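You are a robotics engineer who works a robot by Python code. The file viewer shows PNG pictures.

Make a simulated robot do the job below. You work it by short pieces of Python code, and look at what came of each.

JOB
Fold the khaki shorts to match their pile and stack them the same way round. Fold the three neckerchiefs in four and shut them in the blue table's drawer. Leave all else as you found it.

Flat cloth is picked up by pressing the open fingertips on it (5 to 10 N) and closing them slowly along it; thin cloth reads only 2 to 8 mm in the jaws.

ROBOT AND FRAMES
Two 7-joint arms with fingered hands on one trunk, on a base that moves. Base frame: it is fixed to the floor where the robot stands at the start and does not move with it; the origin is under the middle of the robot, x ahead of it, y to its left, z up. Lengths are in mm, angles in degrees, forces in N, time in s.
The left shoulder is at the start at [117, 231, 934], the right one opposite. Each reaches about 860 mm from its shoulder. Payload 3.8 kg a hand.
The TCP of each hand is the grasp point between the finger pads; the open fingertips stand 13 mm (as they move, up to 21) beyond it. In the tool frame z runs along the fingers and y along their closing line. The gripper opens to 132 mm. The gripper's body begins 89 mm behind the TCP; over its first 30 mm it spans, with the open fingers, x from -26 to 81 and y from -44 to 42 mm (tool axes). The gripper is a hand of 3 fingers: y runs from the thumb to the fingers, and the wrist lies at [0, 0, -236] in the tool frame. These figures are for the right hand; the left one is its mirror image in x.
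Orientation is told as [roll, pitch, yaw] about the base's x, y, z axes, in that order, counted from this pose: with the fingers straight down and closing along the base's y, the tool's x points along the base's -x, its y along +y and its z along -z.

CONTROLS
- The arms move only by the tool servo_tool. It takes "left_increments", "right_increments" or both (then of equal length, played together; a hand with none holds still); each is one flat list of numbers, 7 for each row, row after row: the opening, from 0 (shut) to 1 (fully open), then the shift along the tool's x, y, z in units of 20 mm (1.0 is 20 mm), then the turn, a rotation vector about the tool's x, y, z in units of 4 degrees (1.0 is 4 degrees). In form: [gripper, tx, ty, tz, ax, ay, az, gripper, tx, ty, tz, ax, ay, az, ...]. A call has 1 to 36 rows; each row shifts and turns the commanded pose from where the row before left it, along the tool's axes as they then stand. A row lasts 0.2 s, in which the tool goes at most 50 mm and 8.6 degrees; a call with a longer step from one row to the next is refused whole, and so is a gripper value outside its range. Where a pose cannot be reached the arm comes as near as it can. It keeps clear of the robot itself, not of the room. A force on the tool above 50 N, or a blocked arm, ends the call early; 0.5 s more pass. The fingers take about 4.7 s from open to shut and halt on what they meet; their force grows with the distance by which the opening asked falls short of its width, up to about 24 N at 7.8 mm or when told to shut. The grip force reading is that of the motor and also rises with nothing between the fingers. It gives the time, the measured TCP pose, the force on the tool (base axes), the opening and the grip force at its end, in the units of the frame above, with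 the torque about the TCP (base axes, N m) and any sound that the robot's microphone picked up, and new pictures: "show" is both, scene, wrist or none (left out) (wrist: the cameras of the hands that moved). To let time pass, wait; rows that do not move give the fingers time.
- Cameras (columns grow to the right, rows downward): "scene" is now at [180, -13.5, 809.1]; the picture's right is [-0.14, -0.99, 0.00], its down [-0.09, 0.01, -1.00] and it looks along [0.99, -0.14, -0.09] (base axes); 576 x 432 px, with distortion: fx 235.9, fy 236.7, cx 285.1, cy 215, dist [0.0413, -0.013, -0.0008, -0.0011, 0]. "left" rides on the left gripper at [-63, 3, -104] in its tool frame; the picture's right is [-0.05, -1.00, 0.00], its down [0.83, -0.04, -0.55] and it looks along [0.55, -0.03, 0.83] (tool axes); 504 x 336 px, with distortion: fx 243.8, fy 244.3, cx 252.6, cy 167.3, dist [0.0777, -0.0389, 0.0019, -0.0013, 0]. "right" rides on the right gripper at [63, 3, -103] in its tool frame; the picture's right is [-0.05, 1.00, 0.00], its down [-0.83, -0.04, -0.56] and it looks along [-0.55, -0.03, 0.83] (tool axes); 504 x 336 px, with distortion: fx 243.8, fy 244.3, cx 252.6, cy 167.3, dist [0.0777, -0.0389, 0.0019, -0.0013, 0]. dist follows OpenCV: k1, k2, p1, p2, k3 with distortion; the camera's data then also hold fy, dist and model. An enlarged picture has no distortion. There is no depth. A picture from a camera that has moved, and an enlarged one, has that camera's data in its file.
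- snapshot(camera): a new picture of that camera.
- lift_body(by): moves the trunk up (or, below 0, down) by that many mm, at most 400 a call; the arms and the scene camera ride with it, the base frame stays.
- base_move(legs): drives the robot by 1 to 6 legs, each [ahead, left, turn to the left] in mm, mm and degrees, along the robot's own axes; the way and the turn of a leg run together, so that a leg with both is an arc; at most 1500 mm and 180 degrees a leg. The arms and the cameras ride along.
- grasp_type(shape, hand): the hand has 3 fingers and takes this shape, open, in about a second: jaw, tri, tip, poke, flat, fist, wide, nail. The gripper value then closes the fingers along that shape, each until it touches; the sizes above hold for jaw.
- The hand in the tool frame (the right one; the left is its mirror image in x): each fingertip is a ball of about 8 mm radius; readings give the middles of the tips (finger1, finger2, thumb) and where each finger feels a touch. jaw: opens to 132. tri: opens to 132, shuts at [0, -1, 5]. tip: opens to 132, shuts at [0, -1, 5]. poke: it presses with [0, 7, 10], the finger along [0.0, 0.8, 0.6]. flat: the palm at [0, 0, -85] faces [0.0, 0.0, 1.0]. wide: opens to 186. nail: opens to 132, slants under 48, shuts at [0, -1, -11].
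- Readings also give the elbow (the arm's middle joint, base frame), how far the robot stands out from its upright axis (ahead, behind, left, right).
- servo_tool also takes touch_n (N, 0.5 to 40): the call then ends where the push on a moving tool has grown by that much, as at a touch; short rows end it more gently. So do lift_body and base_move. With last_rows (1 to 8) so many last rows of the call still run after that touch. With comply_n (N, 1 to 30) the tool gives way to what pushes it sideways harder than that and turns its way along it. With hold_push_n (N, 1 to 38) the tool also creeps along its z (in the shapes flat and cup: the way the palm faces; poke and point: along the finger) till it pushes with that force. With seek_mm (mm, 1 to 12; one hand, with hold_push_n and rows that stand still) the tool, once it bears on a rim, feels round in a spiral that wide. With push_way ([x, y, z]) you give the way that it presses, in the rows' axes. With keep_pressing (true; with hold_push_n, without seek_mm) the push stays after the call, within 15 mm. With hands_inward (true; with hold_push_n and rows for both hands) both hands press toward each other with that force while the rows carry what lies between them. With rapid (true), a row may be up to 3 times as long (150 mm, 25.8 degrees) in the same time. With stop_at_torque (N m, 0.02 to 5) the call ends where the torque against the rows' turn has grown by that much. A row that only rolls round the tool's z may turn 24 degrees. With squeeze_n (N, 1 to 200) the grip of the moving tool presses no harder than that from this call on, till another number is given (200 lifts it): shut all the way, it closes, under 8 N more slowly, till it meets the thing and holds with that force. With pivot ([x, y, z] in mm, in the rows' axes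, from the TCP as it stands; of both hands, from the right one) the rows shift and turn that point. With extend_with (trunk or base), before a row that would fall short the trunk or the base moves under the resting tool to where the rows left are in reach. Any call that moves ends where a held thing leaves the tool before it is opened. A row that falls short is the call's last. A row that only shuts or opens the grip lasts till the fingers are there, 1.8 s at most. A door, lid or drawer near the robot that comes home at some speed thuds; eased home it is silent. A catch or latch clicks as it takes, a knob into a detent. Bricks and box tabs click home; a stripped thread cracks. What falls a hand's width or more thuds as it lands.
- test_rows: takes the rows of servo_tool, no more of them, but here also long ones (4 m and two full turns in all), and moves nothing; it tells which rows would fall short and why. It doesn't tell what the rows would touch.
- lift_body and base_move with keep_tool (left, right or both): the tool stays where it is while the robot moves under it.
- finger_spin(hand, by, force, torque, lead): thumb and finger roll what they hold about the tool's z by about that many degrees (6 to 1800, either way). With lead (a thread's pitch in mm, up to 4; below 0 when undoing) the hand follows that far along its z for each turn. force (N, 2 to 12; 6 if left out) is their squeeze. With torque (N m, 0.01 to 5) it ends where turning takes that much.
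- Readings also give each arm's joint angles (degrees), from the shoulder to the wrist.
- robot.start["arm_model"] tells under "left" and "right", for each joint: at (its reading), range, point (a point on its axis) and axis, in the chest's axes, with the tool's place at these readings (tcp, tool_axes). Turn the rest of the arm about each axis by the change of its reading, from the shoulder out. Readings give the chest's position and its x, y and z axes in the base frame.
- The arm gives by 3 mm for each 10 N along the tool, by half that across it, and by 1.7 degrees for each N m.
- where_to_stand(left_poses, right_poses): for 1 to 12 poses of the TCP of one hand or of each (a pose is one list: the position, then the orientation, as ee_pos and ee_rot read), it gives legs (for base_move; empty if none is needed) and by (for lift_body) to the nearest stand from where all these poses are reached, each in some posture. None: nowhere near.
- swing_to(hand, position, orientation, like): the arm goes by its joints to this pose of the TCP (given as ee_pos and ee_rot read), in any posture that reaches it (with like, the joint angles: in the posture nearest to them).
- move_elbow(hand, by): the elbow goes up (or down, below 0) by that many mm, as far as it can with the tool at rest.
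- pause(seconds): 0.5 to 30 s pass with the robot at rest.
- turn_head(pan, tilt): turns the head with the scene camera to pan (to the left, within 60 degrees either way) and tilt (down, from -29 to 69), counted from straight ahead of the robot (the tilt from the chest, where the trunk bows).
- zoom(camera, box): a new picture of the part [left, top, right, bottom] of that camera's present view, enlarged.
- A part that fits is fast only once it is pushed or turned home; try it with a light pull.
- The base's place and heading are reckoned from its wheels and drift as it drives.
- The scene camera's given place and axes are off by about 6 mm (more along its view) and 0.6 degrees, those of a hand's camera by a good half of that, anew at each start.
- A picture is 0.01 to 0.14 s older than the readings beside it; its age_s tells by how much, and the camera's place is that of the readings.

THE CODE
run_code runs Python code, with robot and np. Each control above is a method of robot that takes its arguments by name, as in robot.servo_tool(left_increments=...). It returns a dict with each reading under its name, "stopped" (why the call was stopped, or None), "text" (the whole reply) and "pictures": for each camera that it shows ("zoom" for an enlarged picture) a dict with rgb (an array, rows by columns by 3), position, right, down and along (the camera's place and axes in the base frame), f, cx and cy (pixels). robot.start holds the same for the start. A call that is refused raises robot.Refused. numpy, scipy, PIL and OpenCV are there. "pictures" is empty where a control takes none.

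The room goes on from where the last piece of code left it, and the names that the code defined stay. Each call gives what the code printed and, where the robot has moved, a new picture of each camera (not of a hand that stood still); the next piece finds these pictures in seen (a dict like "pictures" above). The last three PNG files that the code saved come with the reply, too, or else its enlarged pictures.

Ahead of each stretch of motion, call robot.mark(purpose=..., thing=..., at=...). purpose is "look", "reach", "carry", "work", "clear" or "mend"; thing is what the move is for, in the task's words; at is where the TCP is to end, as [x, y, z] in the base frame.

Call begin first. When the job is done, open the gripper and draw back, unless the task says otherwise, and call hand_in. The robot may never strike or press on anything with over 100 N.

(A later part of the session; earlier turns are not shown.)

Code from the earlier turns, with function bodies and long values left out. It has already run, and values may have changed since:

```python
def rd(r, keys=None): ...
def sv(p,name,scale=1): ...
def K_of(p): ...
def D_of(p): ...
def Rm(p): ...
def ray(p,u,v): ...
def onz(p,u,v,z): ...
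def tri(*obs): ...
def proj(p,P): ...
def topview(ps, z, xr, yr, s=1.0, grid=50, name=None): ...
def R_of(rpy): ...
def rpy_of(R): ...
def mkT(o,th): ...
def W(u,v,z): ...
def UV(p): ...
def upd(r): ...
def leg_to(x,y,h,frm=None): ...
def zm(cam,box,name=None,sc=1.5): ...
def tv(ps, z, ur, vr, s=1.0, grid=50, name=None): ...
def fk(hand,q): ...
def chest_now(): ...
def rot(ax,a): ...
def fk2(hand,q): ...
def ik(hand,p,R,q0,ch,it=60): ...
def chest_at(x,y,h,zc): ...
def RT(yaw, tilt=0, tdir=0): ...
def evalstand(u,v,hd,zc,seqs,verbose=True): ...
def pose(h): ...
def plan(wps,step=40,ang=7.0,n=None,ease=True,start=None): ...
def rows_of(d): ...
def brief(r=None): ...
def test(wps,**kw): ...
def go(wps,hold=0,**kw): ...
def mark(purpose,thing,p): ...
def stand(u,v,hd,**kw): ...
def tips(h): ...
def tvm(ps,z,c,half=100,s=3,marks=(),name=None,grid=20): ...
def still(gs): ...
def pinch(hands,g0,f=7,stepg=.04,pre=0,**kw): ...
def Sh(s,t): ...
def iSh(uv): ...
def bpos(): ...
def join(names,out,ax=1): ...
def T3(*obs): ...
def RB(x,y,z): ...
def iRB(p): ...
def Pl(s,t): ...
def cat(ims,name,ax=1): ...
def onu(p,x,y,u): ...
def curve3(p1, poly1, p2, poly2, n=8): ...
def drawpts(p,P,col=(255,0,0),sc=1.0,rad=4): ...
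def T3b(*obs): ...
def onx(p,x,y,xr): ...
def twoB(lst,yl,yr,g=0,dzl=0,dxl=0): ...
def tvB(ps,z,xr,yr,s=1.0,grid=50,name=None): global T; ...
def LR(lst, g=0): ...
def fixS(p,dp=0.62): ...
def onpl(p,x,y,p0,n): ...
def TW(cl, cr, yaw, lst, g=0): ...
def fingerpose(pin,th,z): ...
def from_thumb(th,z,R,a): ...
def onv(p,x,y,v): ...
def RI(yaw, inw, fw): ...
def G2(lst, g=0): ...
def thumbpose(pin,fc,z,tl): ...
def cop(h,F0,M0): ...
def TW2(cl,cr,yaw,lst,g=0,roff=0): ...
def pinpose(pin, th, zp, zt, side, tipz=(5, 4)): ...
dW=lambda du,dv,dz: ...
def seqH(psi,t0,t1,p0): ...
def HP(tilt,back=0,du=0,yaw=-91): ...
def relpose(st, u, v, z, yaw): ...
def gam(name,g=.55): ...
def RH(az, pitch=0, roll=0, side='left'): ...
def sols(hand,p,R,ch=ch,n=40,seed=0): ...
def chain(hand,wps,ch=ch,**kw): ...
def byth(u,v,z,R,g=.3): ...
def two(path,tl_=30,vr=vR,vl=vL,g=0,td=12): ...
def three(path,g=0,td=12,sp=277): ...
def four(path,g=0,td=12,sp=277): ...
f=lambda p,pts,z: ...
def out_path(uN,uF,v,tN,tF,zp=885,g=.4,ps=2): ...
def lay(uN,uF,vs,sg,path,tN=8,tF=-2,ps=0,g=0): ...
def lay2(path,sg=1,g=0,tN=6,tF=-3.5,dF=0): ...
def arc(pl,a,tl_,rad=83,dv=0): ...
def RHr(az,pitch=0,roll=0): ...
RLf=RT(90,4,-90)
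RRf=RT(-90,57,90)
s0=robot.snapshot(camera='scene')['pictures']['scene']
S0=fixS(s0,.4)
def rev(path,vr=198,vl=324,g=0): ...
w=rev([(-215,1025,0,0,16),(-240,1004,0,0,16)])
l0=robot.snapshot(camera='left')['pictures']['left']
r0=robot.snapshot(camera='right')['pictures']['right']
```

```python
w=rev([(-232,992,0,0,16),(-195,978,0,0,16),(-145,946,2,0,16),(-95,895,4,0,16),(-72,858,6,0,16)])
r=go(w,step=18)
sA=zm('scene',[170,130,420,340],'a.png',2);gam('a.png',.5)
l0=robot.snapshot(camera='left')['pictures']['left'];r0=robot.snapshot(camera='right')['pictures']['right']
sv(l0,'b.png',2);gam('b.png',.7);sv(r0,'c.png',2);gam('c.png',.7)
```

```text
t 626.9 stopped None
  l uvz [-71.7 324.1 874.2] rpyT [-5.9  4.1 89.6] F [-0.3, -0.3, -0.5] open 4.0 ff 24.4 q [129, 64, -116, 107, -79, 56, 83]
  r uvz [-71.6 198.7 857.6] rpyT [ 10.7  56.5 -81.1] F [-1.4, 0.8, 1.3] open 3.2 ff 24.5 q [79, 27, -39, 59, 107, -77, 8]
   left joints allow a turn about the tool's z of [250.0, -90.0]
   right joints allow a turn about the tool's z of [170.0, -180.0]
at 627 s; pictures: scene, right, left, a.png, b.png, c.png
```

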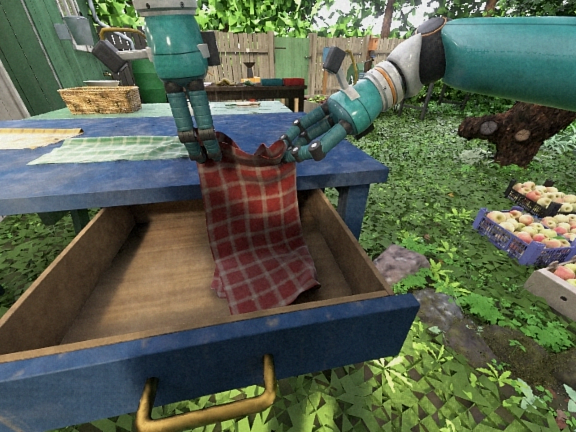

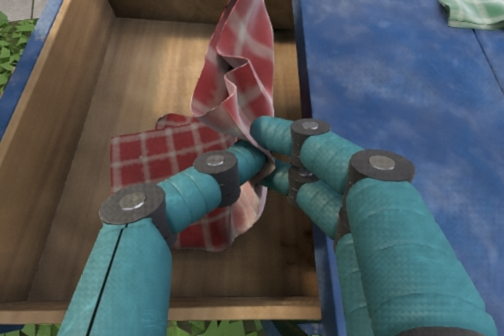

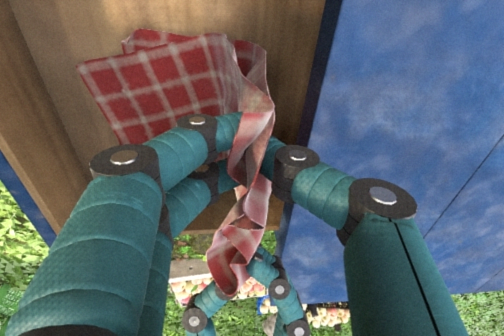

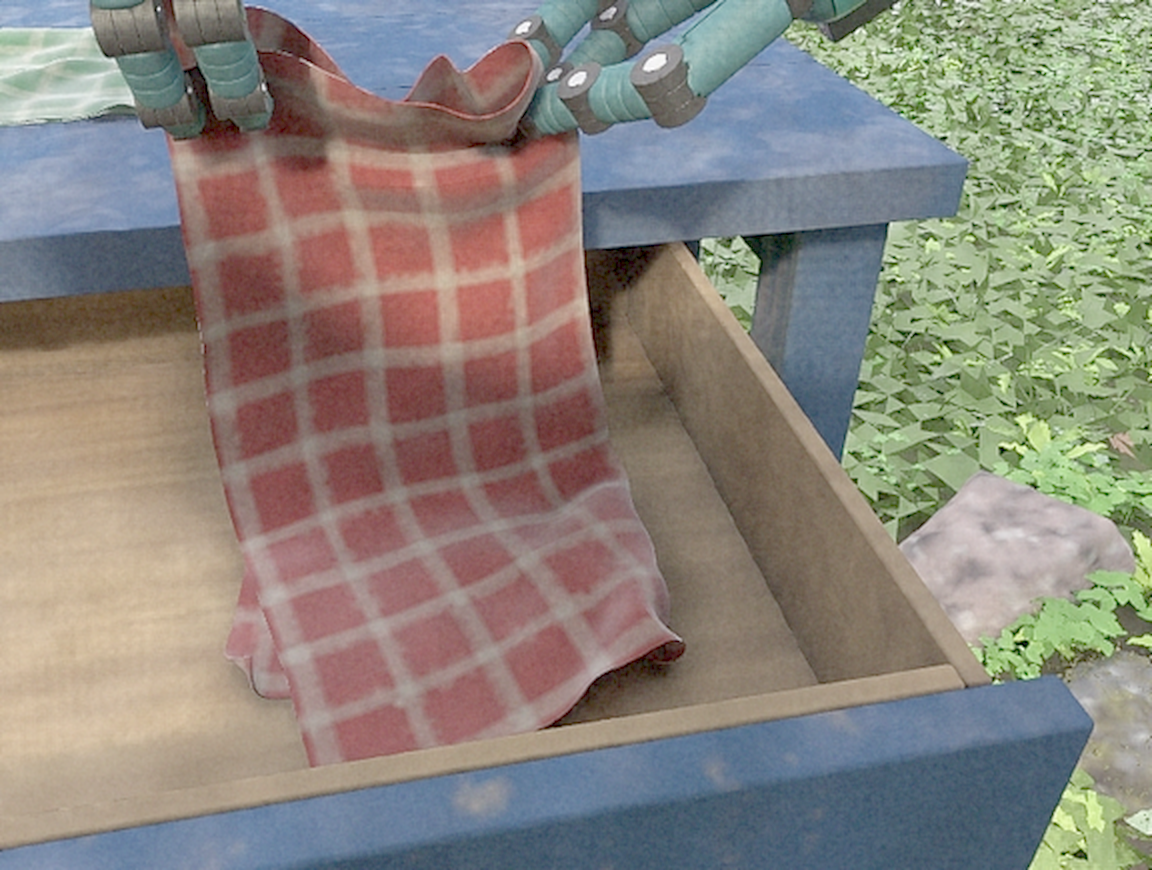

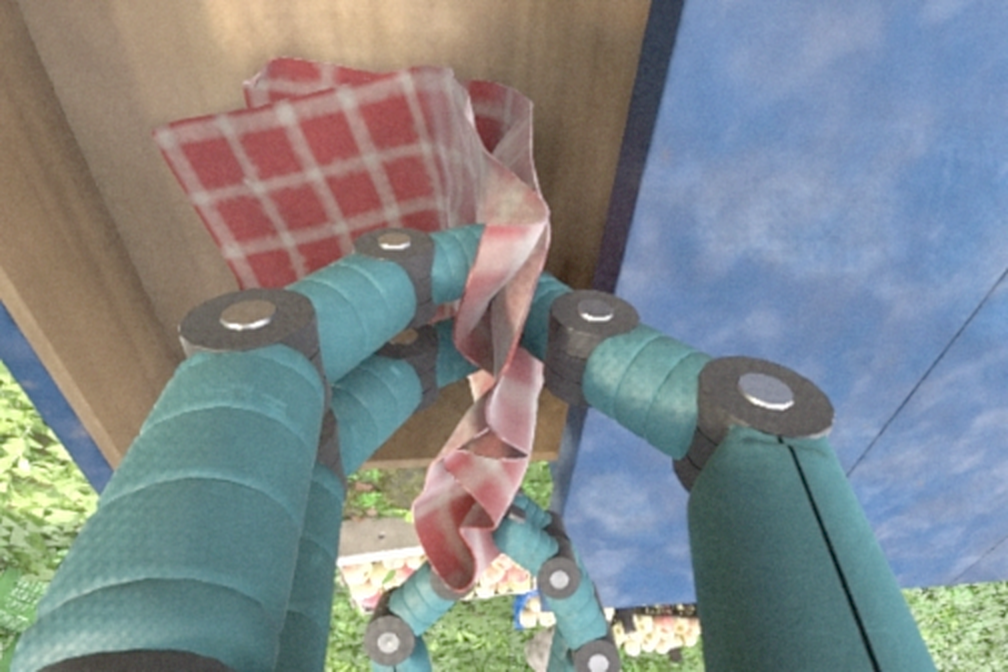

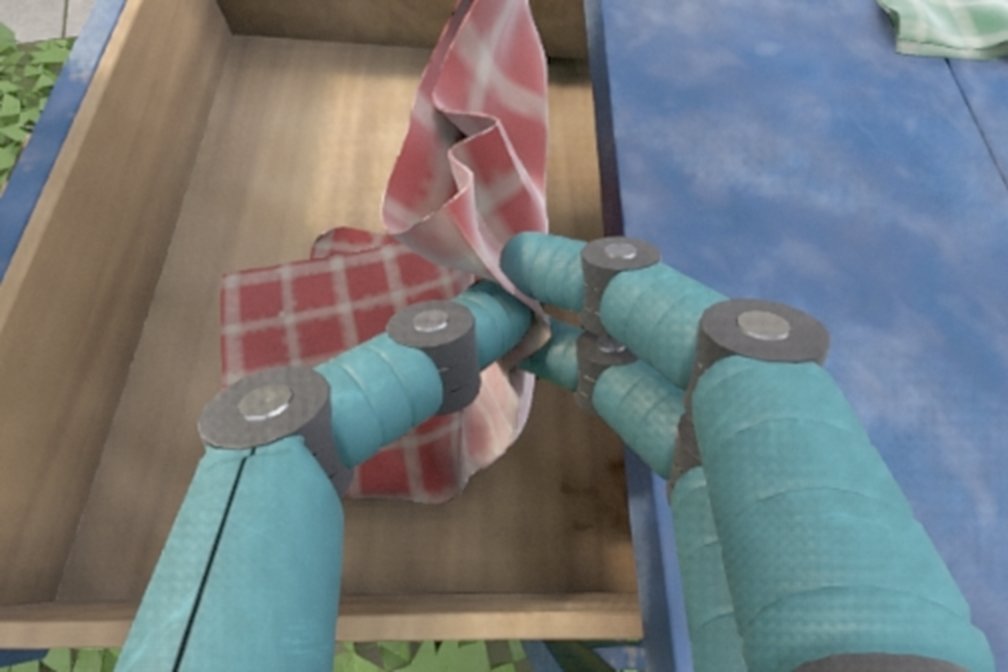

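```python
print('B',f(l0,[(152,130)],692),f(r0,[(222,275)],692),'C',f(l0,[(243,82),(272,58),(248,108)],695))
print('near layer bend',T3((l0,450/2,70/2),(fixS(sA,.4),245/2,545/2)))
print('far layer bend',[UV(onz(l0,530/2,100/2,z)).tolist() for z in(700,715,730)],f(l0,[(500,83),(400,75)],693))
S=fixS(sA,.4);print('tube end',UV(onz(S,682/2,650/2,697)),'edge',UV(onz(S,600/2,678/2,700)),UV(onz(S,540/2,728/2,695)),'C sc',UV(onz(S,226/2,655/2,700)),UV(onz(S,265/2,697/2,692)))
lA=zm('left',[60,10,290,160],'b.png',2);gam('b.png',.6)
tv([l0],694,(-280,-20),(130,380),s=3,grid=20,name='a.png');gam('a.png',.6)
tv([r0],694,(-280,-20),(130,380),s=3,grid=20,name='c.png');gam('c.png',.6)
```

```text
B [[-231.0, 310.0]] [[-233.0, 306.0]] C [[-181.0, 335.0], [-165.0, 346.0], [-182.0, 324.0]]
near layer bend (array([-80.4, 336.6, 668.7]), [3.9, 3.9])
far layer bend [[-41.1, 334.0, 700.0], [-43.4, 337.3, 715.0], [-45.8, 340.6, 730.0]] [[-56.0, 340.0], [-107.0, 342.0]]
tube end [-200.3  174.8  697. ] edge [-208.5  207.3  700. ] [-220.   230.9  695. ] C sc [-170.8  332.3  700. ] [-185.1  319.9  692. ]
at 627 s; pictures: b.png, a.png, c.png
```

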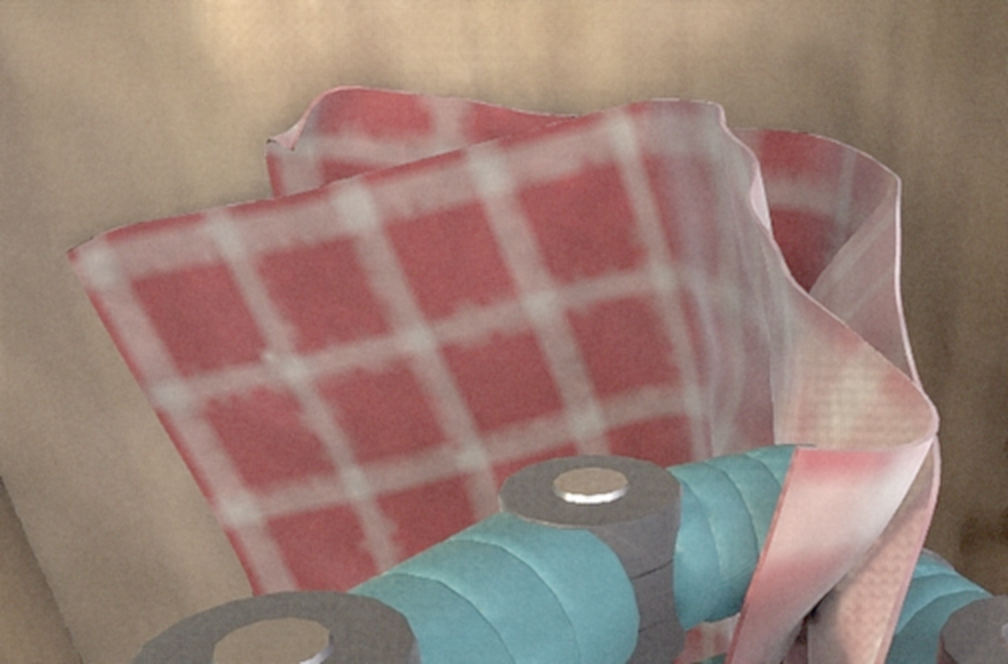

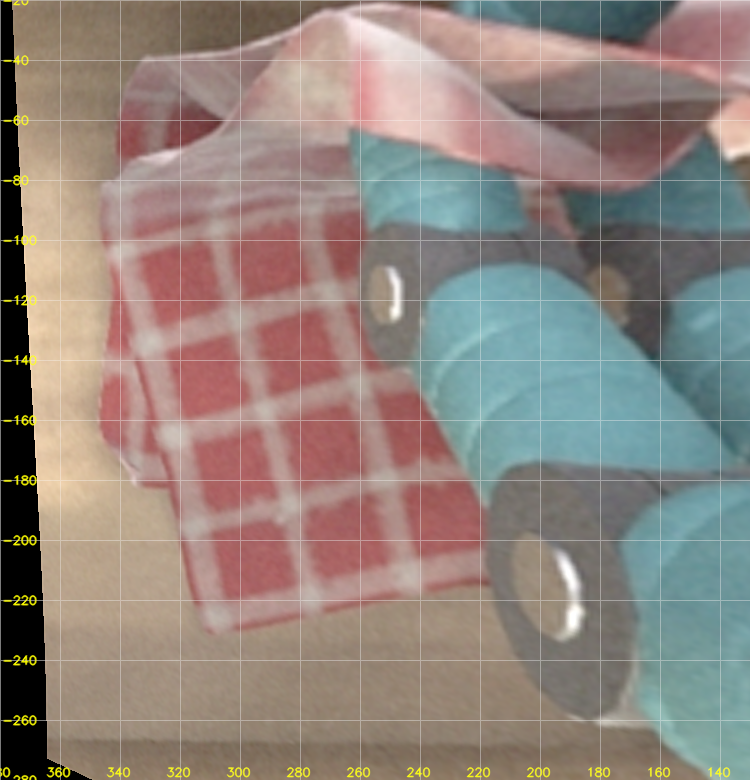

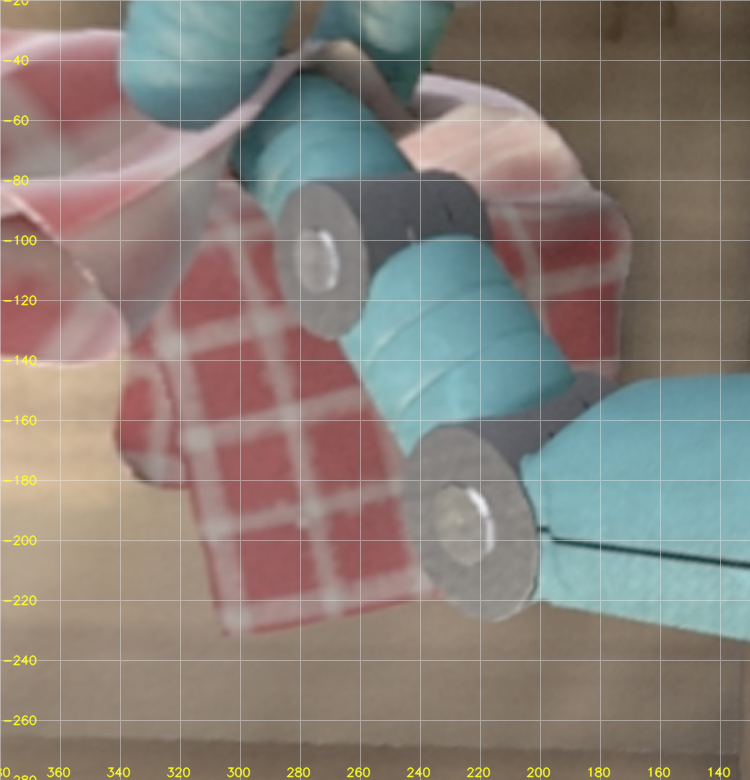

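```python
w=rev([(-130,935,3,0,16),(-200,988,0,0,16),(-243,1001,0,0,18)])
r=go(w,step=24)
w=rev([(-245,980,0,0,18),(-212,971,0,0,18),(-165,958,0,0,18),(-133,943,2,0,18),(-100,915,4,0,18),(-75,875,6,0,17)])
r=go(w,step=16)
sA=zm('scene',[170,130,420,340],'a.png',2);gam('a.png',.5)
l0=robot.snapshot(camera='left')['pictures']['left'];r0=robot.snapshot(camera='right')['pictures']['right']
tv([l0],694,(-280,-20),(130,380),s=3,grid=20,name='b.png');gam('b.png',.6)
tv([r0],694,(-280,-20),(130,380),s=3,grid=20,name='c.png');gam('c.png',.6)
```

```text
t 629.6 stopped None
  l uvz [-243.4  324.  1018.5] rpyT [-0.2  3.7 89.9] F [-0.2, -0.4, -0.5] open 4.0 ff 24.0 q [150, 71, -105, 130, -60, 70, 99]
  r uvz [-243.9  196.9 1000.5] rpyT [  0.8  56.8 -89.3] F [-1.8, 1.3, 0.9] open 3.2 ff 24.1 q [71, 50, -30, 112, 114, -75, 47]
   left joints allow a turn about the tool's z of [280.0, -80.0]
   right joints allow a turn about the tool's z of [160.0, -220.0]
t 633.9 stopped None
  l uvz [-76.1 323.7 892.6] rpyT [-6.   4.  89.5] F [-0.4, -0.1, -0.7] open 4.0 ff 23.8 q [130, 66, -114, 109, -79, 58, 83]
  r uvz [-75.4 198.9 874.4] rpyT [ 10.5  56.7 -81. ] F [-1.9, 1.0, 1.0] open 3.2 ff 23.9 q [79, 28, -38, 62, 106, -78, 11]
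   left joints allow a turn about the tool's z of [250.0, -90.0]
   right joints allow a turn about the tool's z of [180.0, -180.0]
at 634 s; pictures: scene, right, left, a.png, b.png, c.png
```

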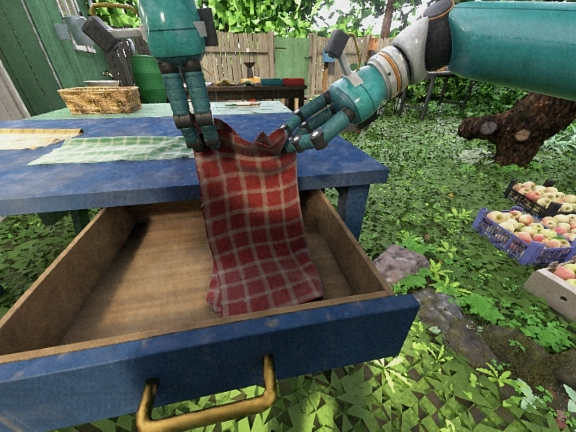

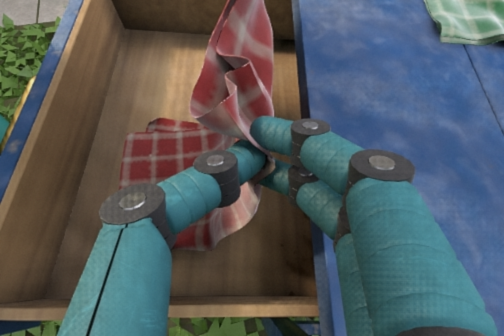

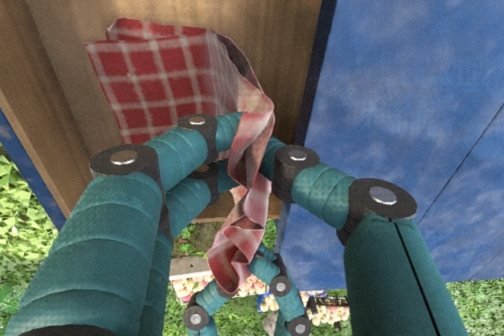

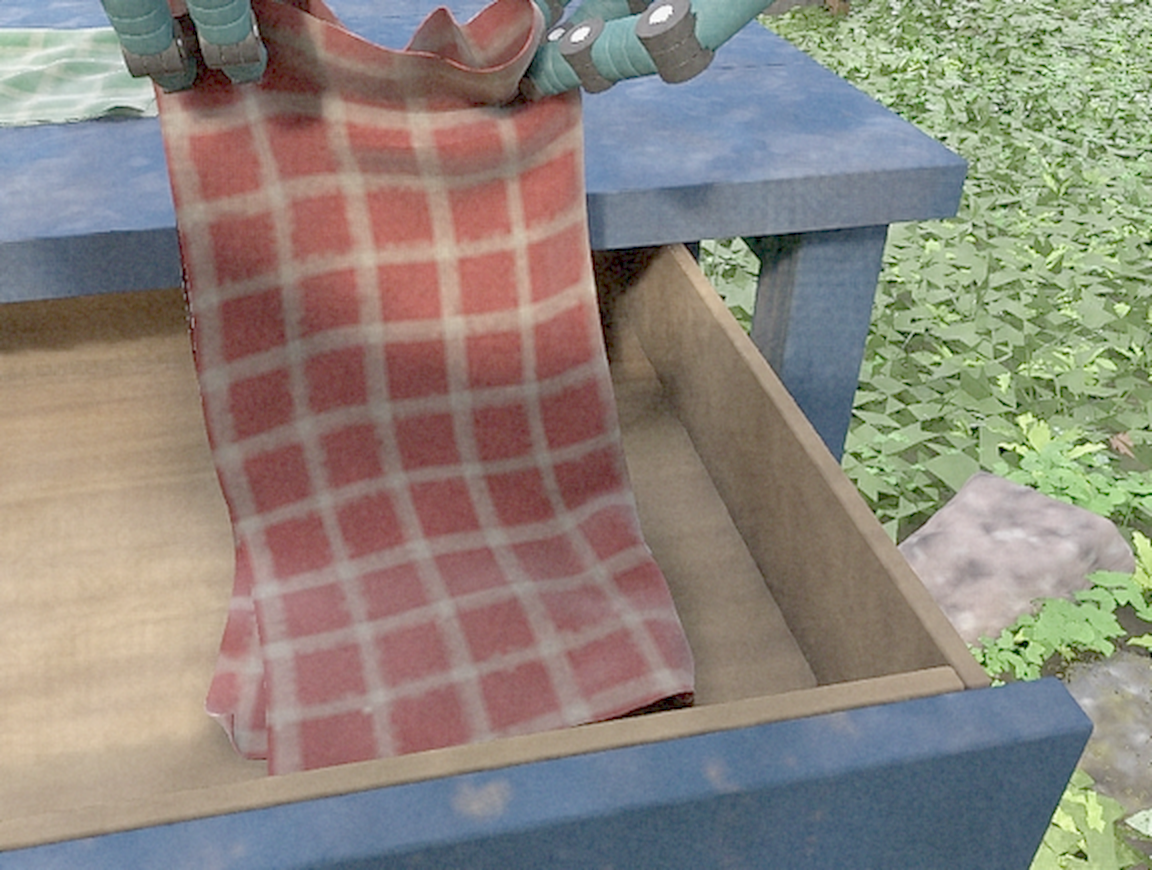

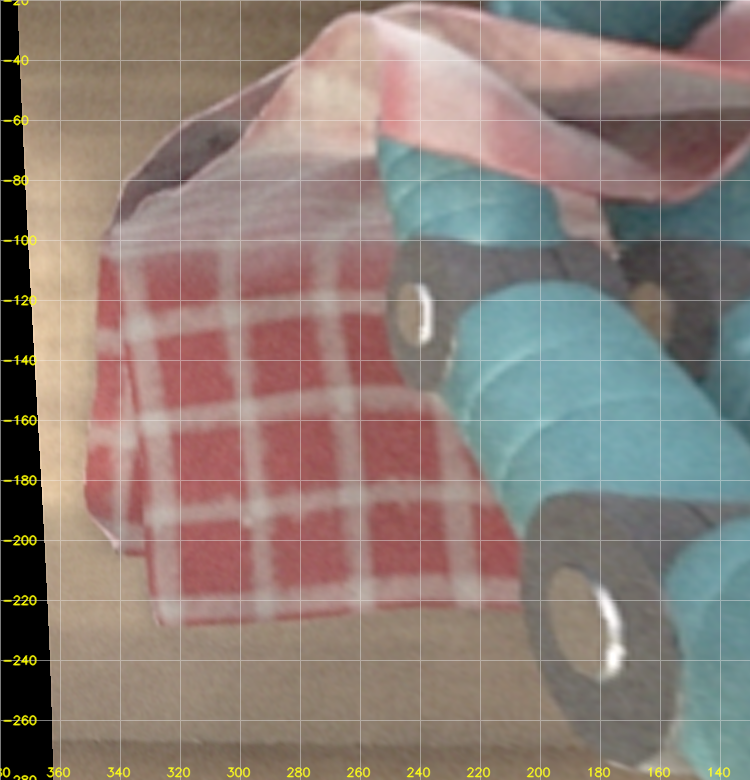

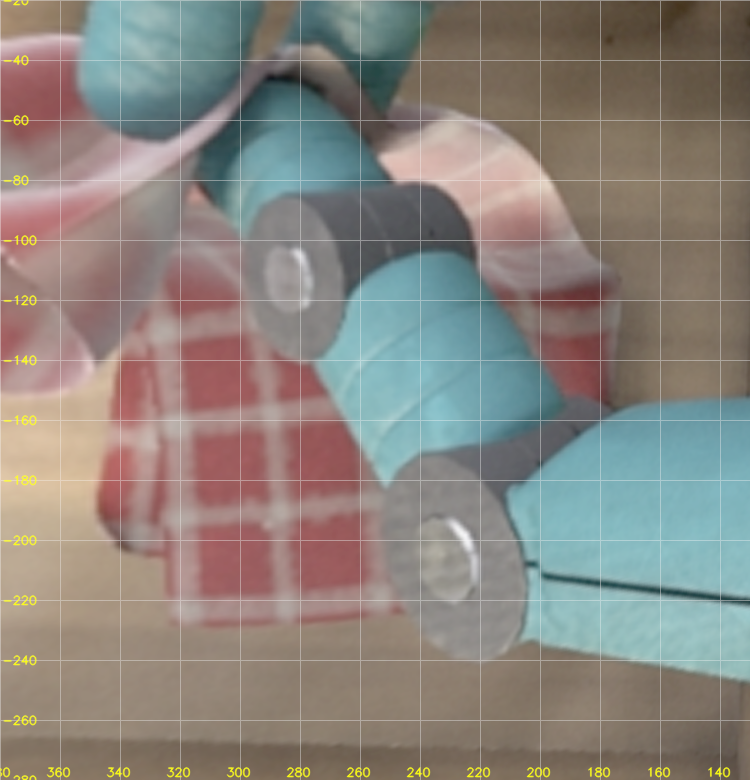

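```python
w=rev([(-62,845,9,0,17),(-58,816,12,0,17),(-98,790,15,-6,15),(-138,762,18,-12,10)],vr=195,vl=321)
t_=test(w,step=15)
r=go(w,step=15)
sA=zm('scene',[170,130,420,340],'a.png',2);gam('a.png',.5)
l0=robot.snapshot(camera='left')['pictures']['left'];r0=robot.snapshot(camera='right')['pictures']['right']
sv(l0,'b.png',2);gam('b.png',.6);sv(r0,'c.png',2);gam('c.png',.6)
```

```text
13 rows: every row is in reach
left fingertips at the last pose, as now bent (base frame): [[634.0, 24.0, 767.0], [627.0, 1.0, 768.0], [640.0, 10.0, 773.0]]
right fingertips at the last pose, as now bent (base frame): [[621.0, -104.0, 771.0], [623.0, -118.0, 752.0], [612.0, -112.0, 760.0]]
t 637.0 stopped None
  l uvz [-149.6  320.9  772.9] rpyT [-18.    4.   88.8] F [-0.1, -0.6, -0.5] open 4.0 ff 24.0 q [119, 54, -121, 126, -124, 55, 130]
  r uvz [-137.7  195.7  762. ] rpyT [ 31.1  53.  -64.1] F [-1.1, 1.1, 0.9] open 3.2 ff 23.8 q [59, 32, -39, 77, 101, -64, -3]
   left joints allow a turn about the tool's z of [320.0, -50.0]
   right joints allow a turn about the tool's z of [180.0, -170.0]
at 637 s; pictures: scene, right, left, a.png, b.png, c.png
```

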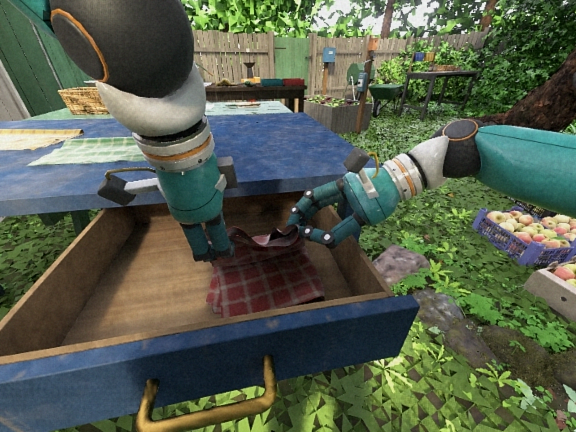

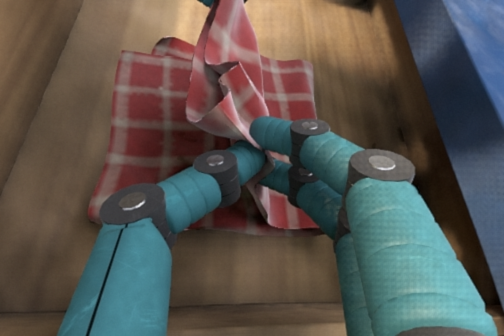

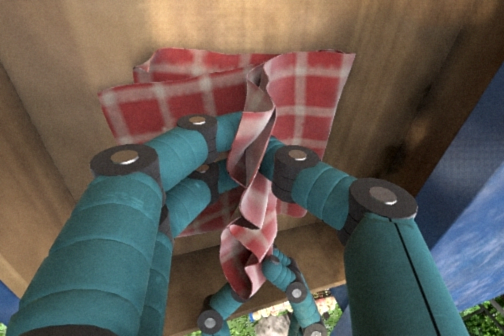

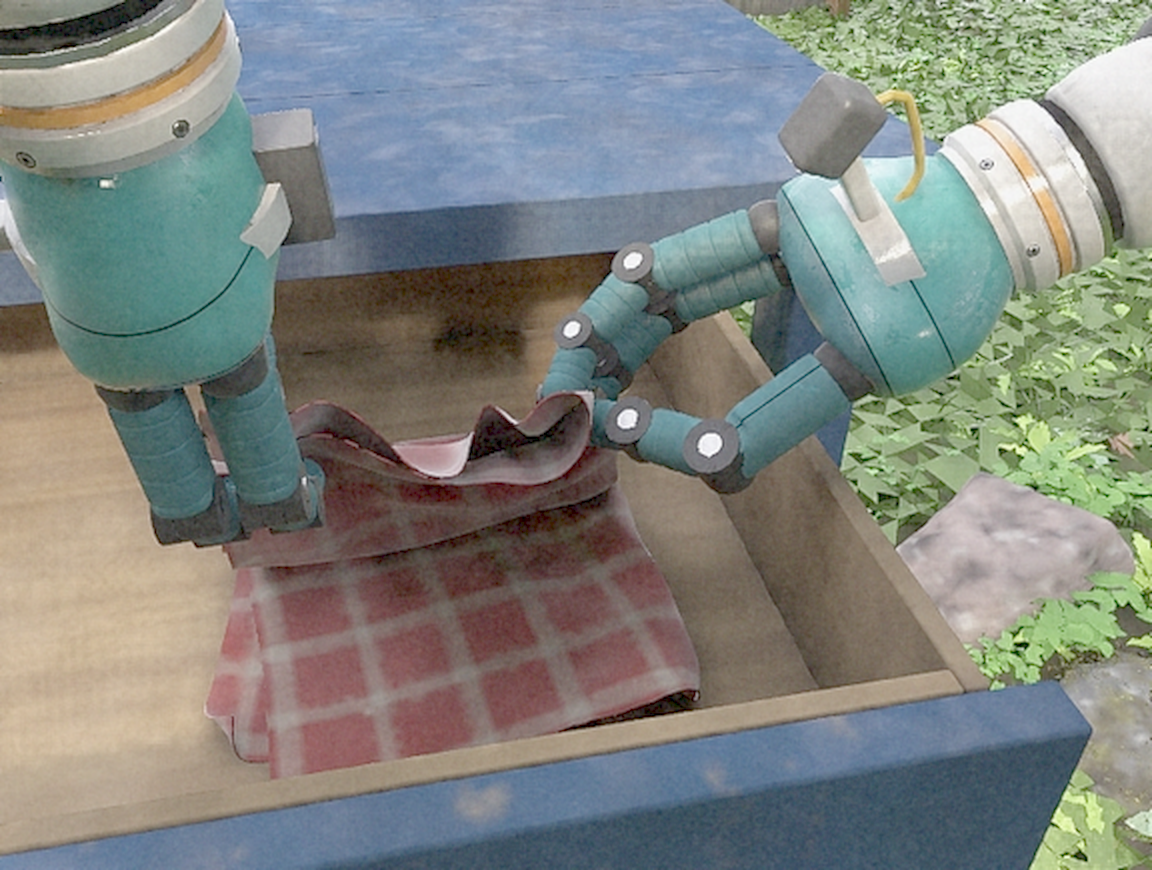

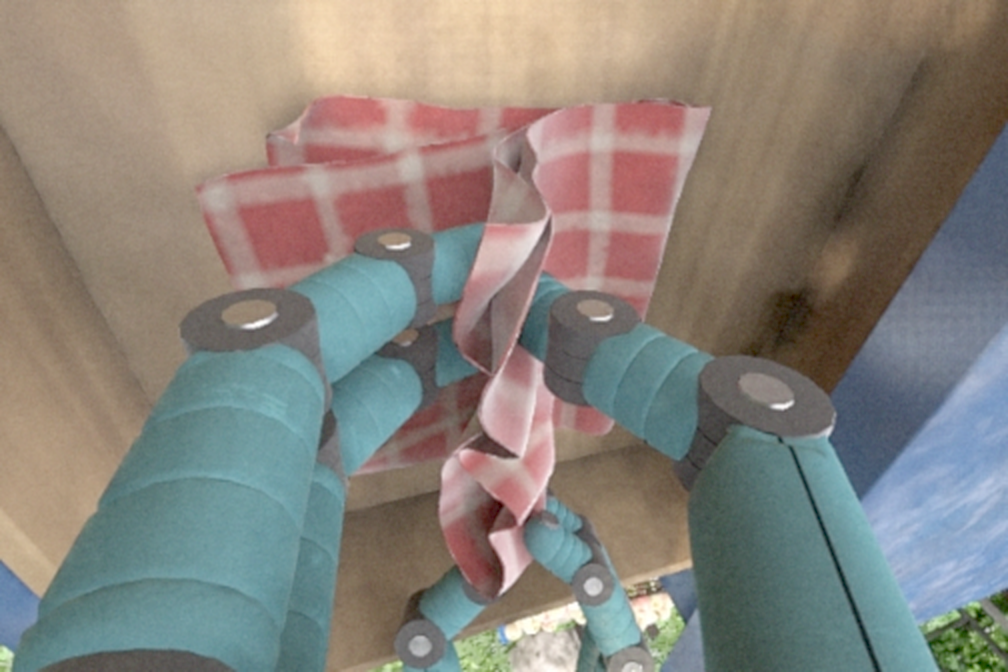

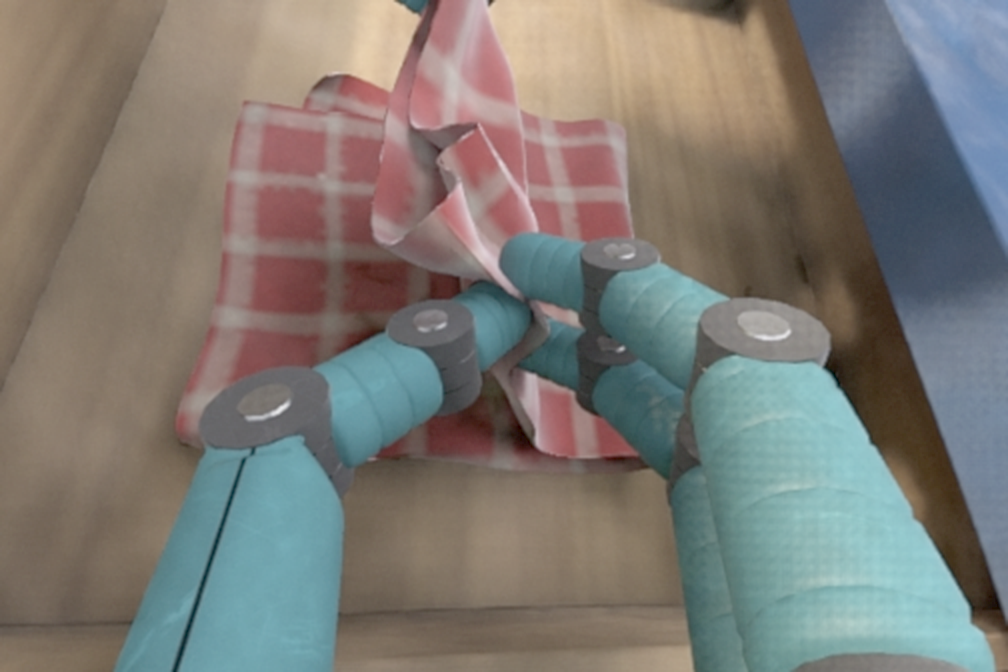

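```python
print('crease L',f(l0,[(708,110),(675,215),(650,305),(612,428)],700),'R',f(r0,[(625,130),(632,230),(660,460)],700))
print('crease tri',T3((l0,709/2,110/2),(r0,626/2,128/2)))
print('upper stripes',[T3((l0,a/2,b_/2),(r0,c/2,d/2)) for a,b_,c,d in [(602,140,550,138),(600,220,560,195)]])
print('B',f(l0,[(196,188)],692),'C',f(l0,[(266,135),(315,98)],694),'tube end',f(r0,[(178,432)],697))
tv([l0],700,(-280,-20),(130,380),s=3,grid=20,name='b.png');gam('b.png',.6)
tv([r0],700,(-280,-20),(130,380),s=3,grid=20,name='c.png');gam('c.png',.6)
```

```text
crease L [[-46.0, 347.0], [-48.0, 305.0], [-47.0, 258.0], [-49.0, 169.0]] R [[-52.0, 341.0], [-57.0, 278.0], [-61.0, 173.0]]
crease tri (array([-47.6, 346.4, 698.2]), [2.3, 2.3])
upper stripes [(array([-88. , 335.8, 692.2]), [3.0, 3.0]), (array([-83.1, 302.4, 690.9]), [4.3, 4.3])]
B [[-225.0, 325.0]] C [[-201.0, 341.0], [-186.0, 352.0]] tube end [[-222.0, 180.0]]
at 637 s; pictures: b.png, c.png
```

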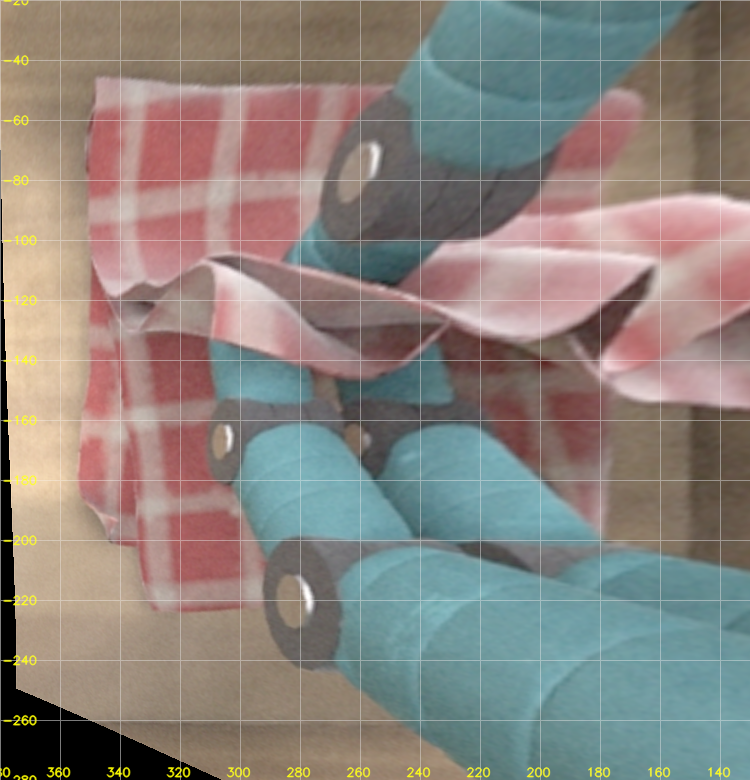

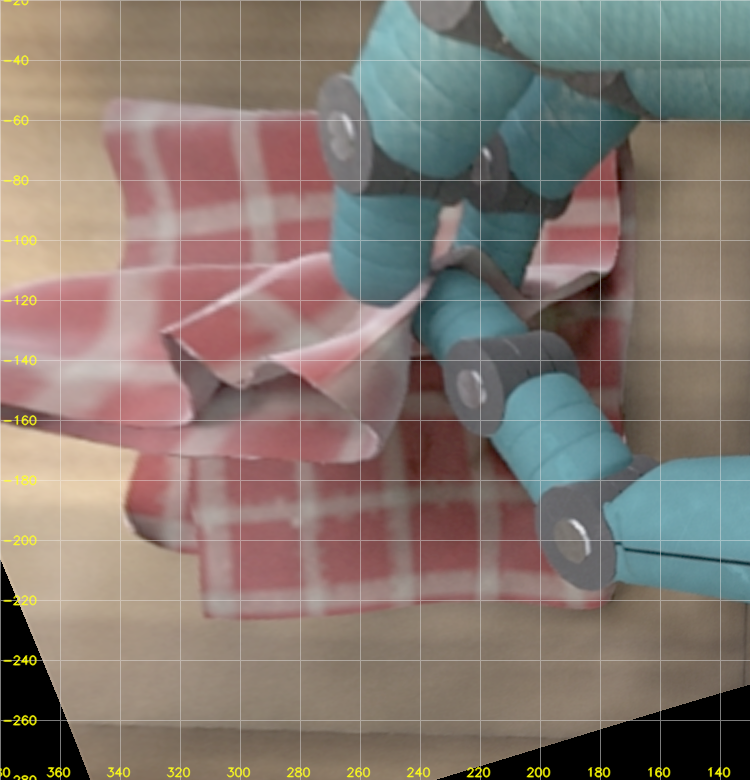

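```python
V=dW(0,1,0)
def fin(ul,zl,ur,zr,ln,tr,g): return {'left':[(W(ul,320,zl),rot(V,np.radians(-ln))@RLf,g)],'right':[(W(ur,194,zr),rot(V,np.radians(-ln))@RT(-90,tr,90),g)]}
def cat(*ws): return {h:sum([w[h] for w in ws],[]) for h in ws[0]}
w1=fin(-186,742,-172,738,18,51,0)
w2=fin(-188,745,-175,742,18,51,.16)
w3=cat(fin(-205,756,-200,750,17,50,.16),fin(-235,780,-232,772,14,48,.16),fin(-240,850,-240,850,6,35,.2))
test(cat(w1,w2,w3),step=15)
r=go(w1,step=10)
mark('clear','red neckerchief',W(-240,194,850))
r=go(w2,n=2,hold=3)
sA=zm('scene',[170,130,420,340],'a.png',2);gam('a.png',.5)
l0=robot.snapshot(camera='left')['pictures']['left'];r0=robot.snapshot(camera='right')['pictures']['right']
sv(l0,'b.png',2);gam('b.png',.6);sv(r0,'c.png',2);gam('c.png',.6)
```

```text
15 rows: every row is in reach
left fingertips at the last pose, as now bent (base frame): [[545.0, 46.0, 845.0], [539.0, 23.0, 847.0], [553.0, 32.0, 849.0]]
right fingertips at the last pose, as now bent (base frame): [[524.0, -78.0, 855.0], [521.0, -97.0, 840.0], [513.0, -87.0, 849.0]]
t 638.7 stopped None
  l uvz [-185.8  320.1  741.6] rpyT [-18.1   3.5  88.9] F [-0.5, -0.3, -0.3] open 4.0 ff 24.5 q [115, 49, -121, 128, -130, 60, 139]
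  r uvz [-172.   194.1  738. ] rpyT [ 27.2  47.5 -69.3] F [-1.1, 2.0, 1.0] open 2.7 ff 11.3 q [55, 37, -42, 89, 92, -59, 6]
   right_touch [None, None, [-9.8, -35.9, -74.6]]
   left joints allow a turn about the tool's z of [340.0, -100.0]
   right joints allow a turn about the tool's z of [170.0, -170.0]
t 639.8 stopped None
  l uvz [-188.4  320.1  745.2] rpyT [-17.9   4.   88.9] F [-1.0, -0.5, -0.7] open 20.5 ff 0.1 q [115, 49, -121, 129, -130, 60, 139]
  r uvz [-175.1  193.6  741.8] rpyT [ 27.3  47.6 -69.3] F [-1.2, 1.0, 0.6] open 20.6 ff 0.0 q [55, 37, -42, 90, 92, -59, 7]
   left_mean force [-0.82, -0.54, -0.64]
   right_mean force [-1.2, 0.98, 0.55]
   left joints allow a turn about the tool's z of [340.0, -100.0]
   right joints allow a turn about the tool's z of [200.0, -170.0]
at 640 s; pictures: scene, right, left, a.png, b.png, c.png
```

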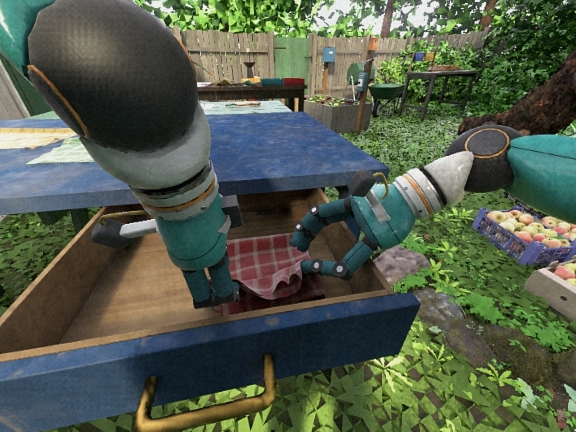

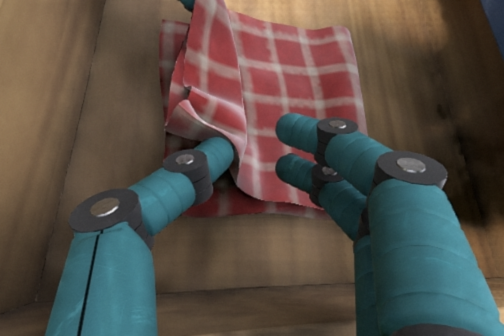

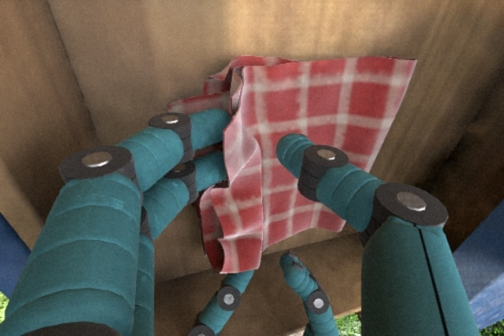

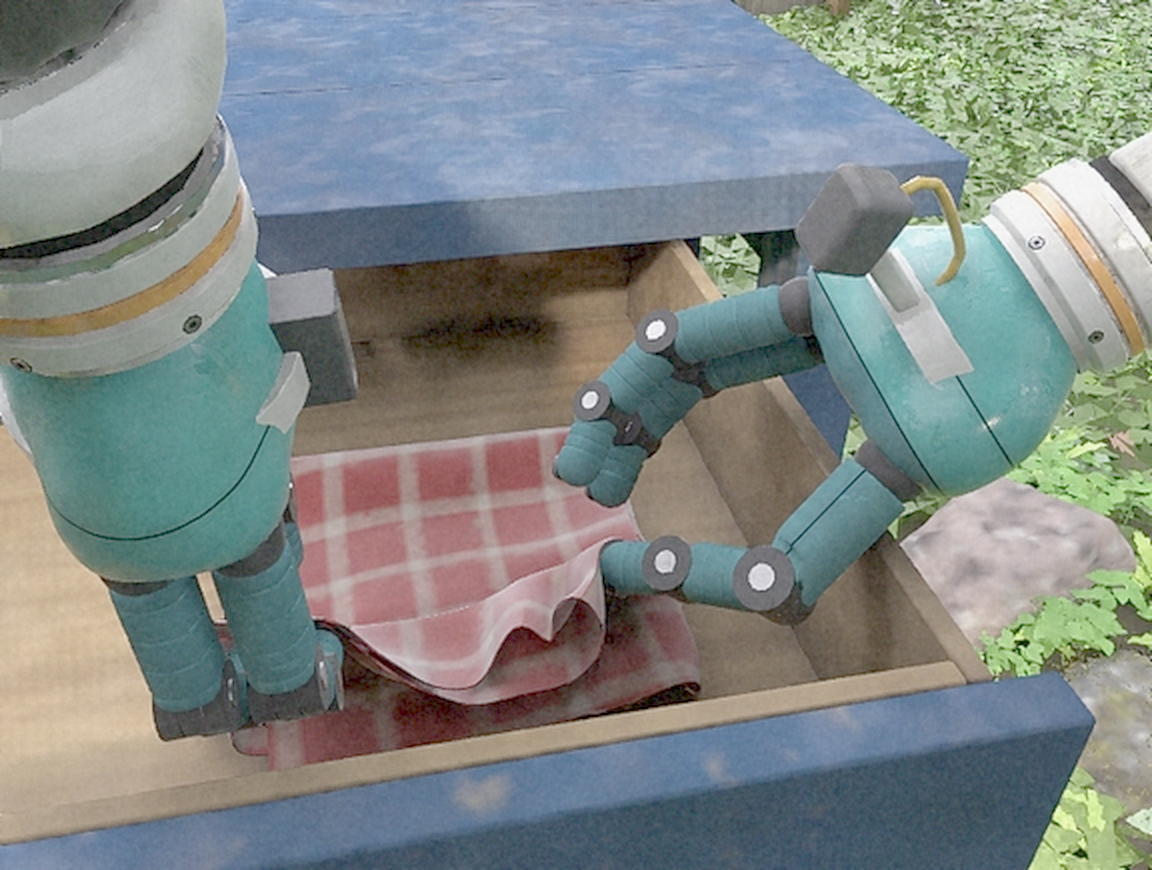

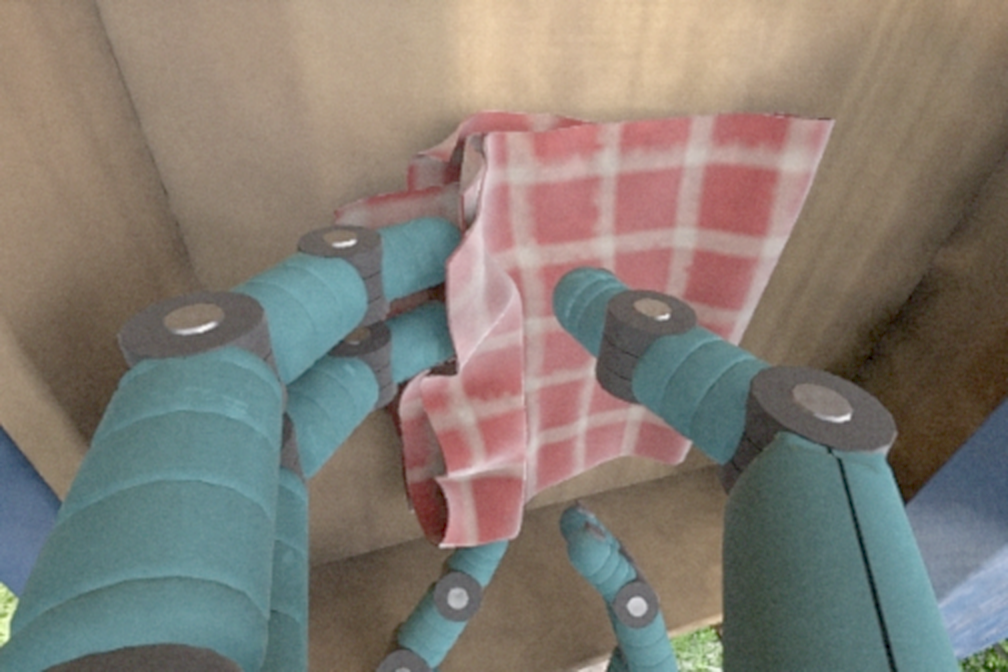

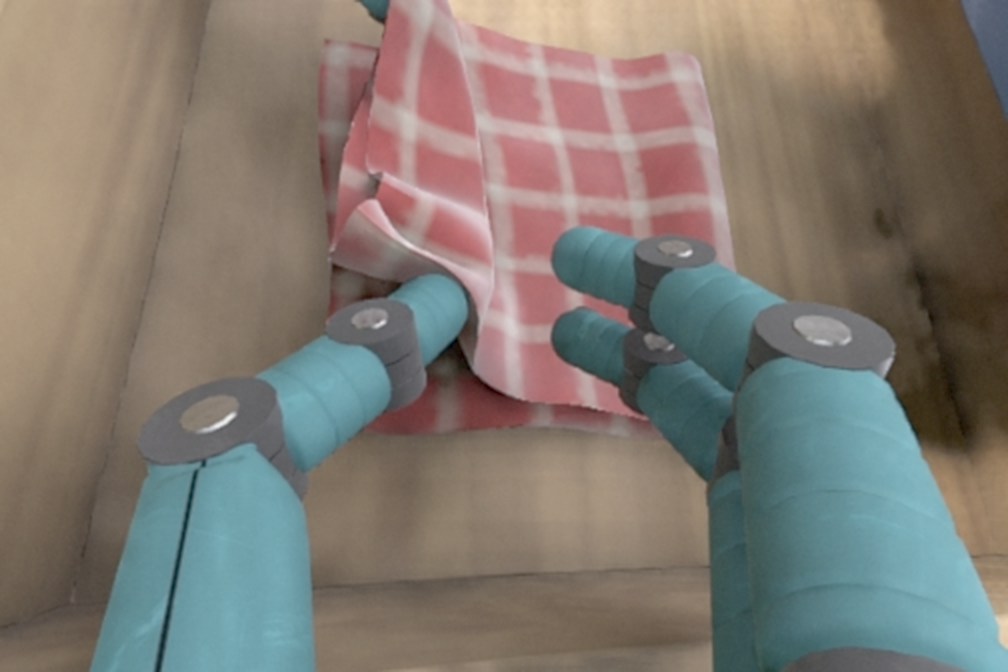

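```python
Rl=rot(V,np.radians(-17))@RLf;Rr=rot(V,np.radians(-17))@RT(-90,50,90)
w={'left':[(W(-194,338,745),Rl,.16),(W(-198,370,748),Rl,.16),(W(-195,395,790),Rl,.16),(W(-180,400,870),rot(V,np.radians(-8))@RLf,.2)],
   'right':[(W(-186,185,749),Rr,.16),(W(-198,168,763),Rr,.16),(W(-205,150,800),Rr,.16),(W(-200,140,880),rot(V,np.radians(-8))@RT(-90,38,90),.2)]}
t_=test(w,step=14)
r=go(w,step=14)
sA=zm('scene',[170,160,400,340],'a.png',2);gam('a.png',.5)
l0=robot.snapshot(camera='left')['pictures']['left'];r0=robot.snapshot(camera='right')['pictures']['right']
sv(l0,'b.png',2);gam('b.png',.6);sv(r0,'c.png',2);gam('c.png',.6)
```

```text
14 rows: every row is in reach
left fingertips at the last pose, as now bent (base frame): [[612.0, 111.0, 860.0], [606.0, 88.0, 863.0], [646.0, 90.0, 868.0]]
right fingertips at the last pose, as now bent (base frame): [[562.0, -144.0, 886.0], [558.0, -162.0, 871.0], [523.0, -144.0, 874.0]]
t 643.1 stopped None
  l uvz [-180.1  399.4  869.8] rpyT [-8.   3.9 89.1] F [-0.5, -0.6, -0.7] open 25.0 ff 0.1 q [134, 79, -122, 138, -98, 56, 104]
  r uvz [-199.3  139.4  880.3] rpyT [  9.9  37.9 -84. ] F [-0.9, 0.6, 1.0] open 26.2 ff 0.0 q [70, 51, -40, 106, 96, -75, 36]
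   left joints allow a turn about the tool's z of [270.0, -70.0]
   right joints allow a turn about the tool's z of [140.0, -200.0]
at 643 s; pictures: scene, right, left, a.png, b.png, c.png
```

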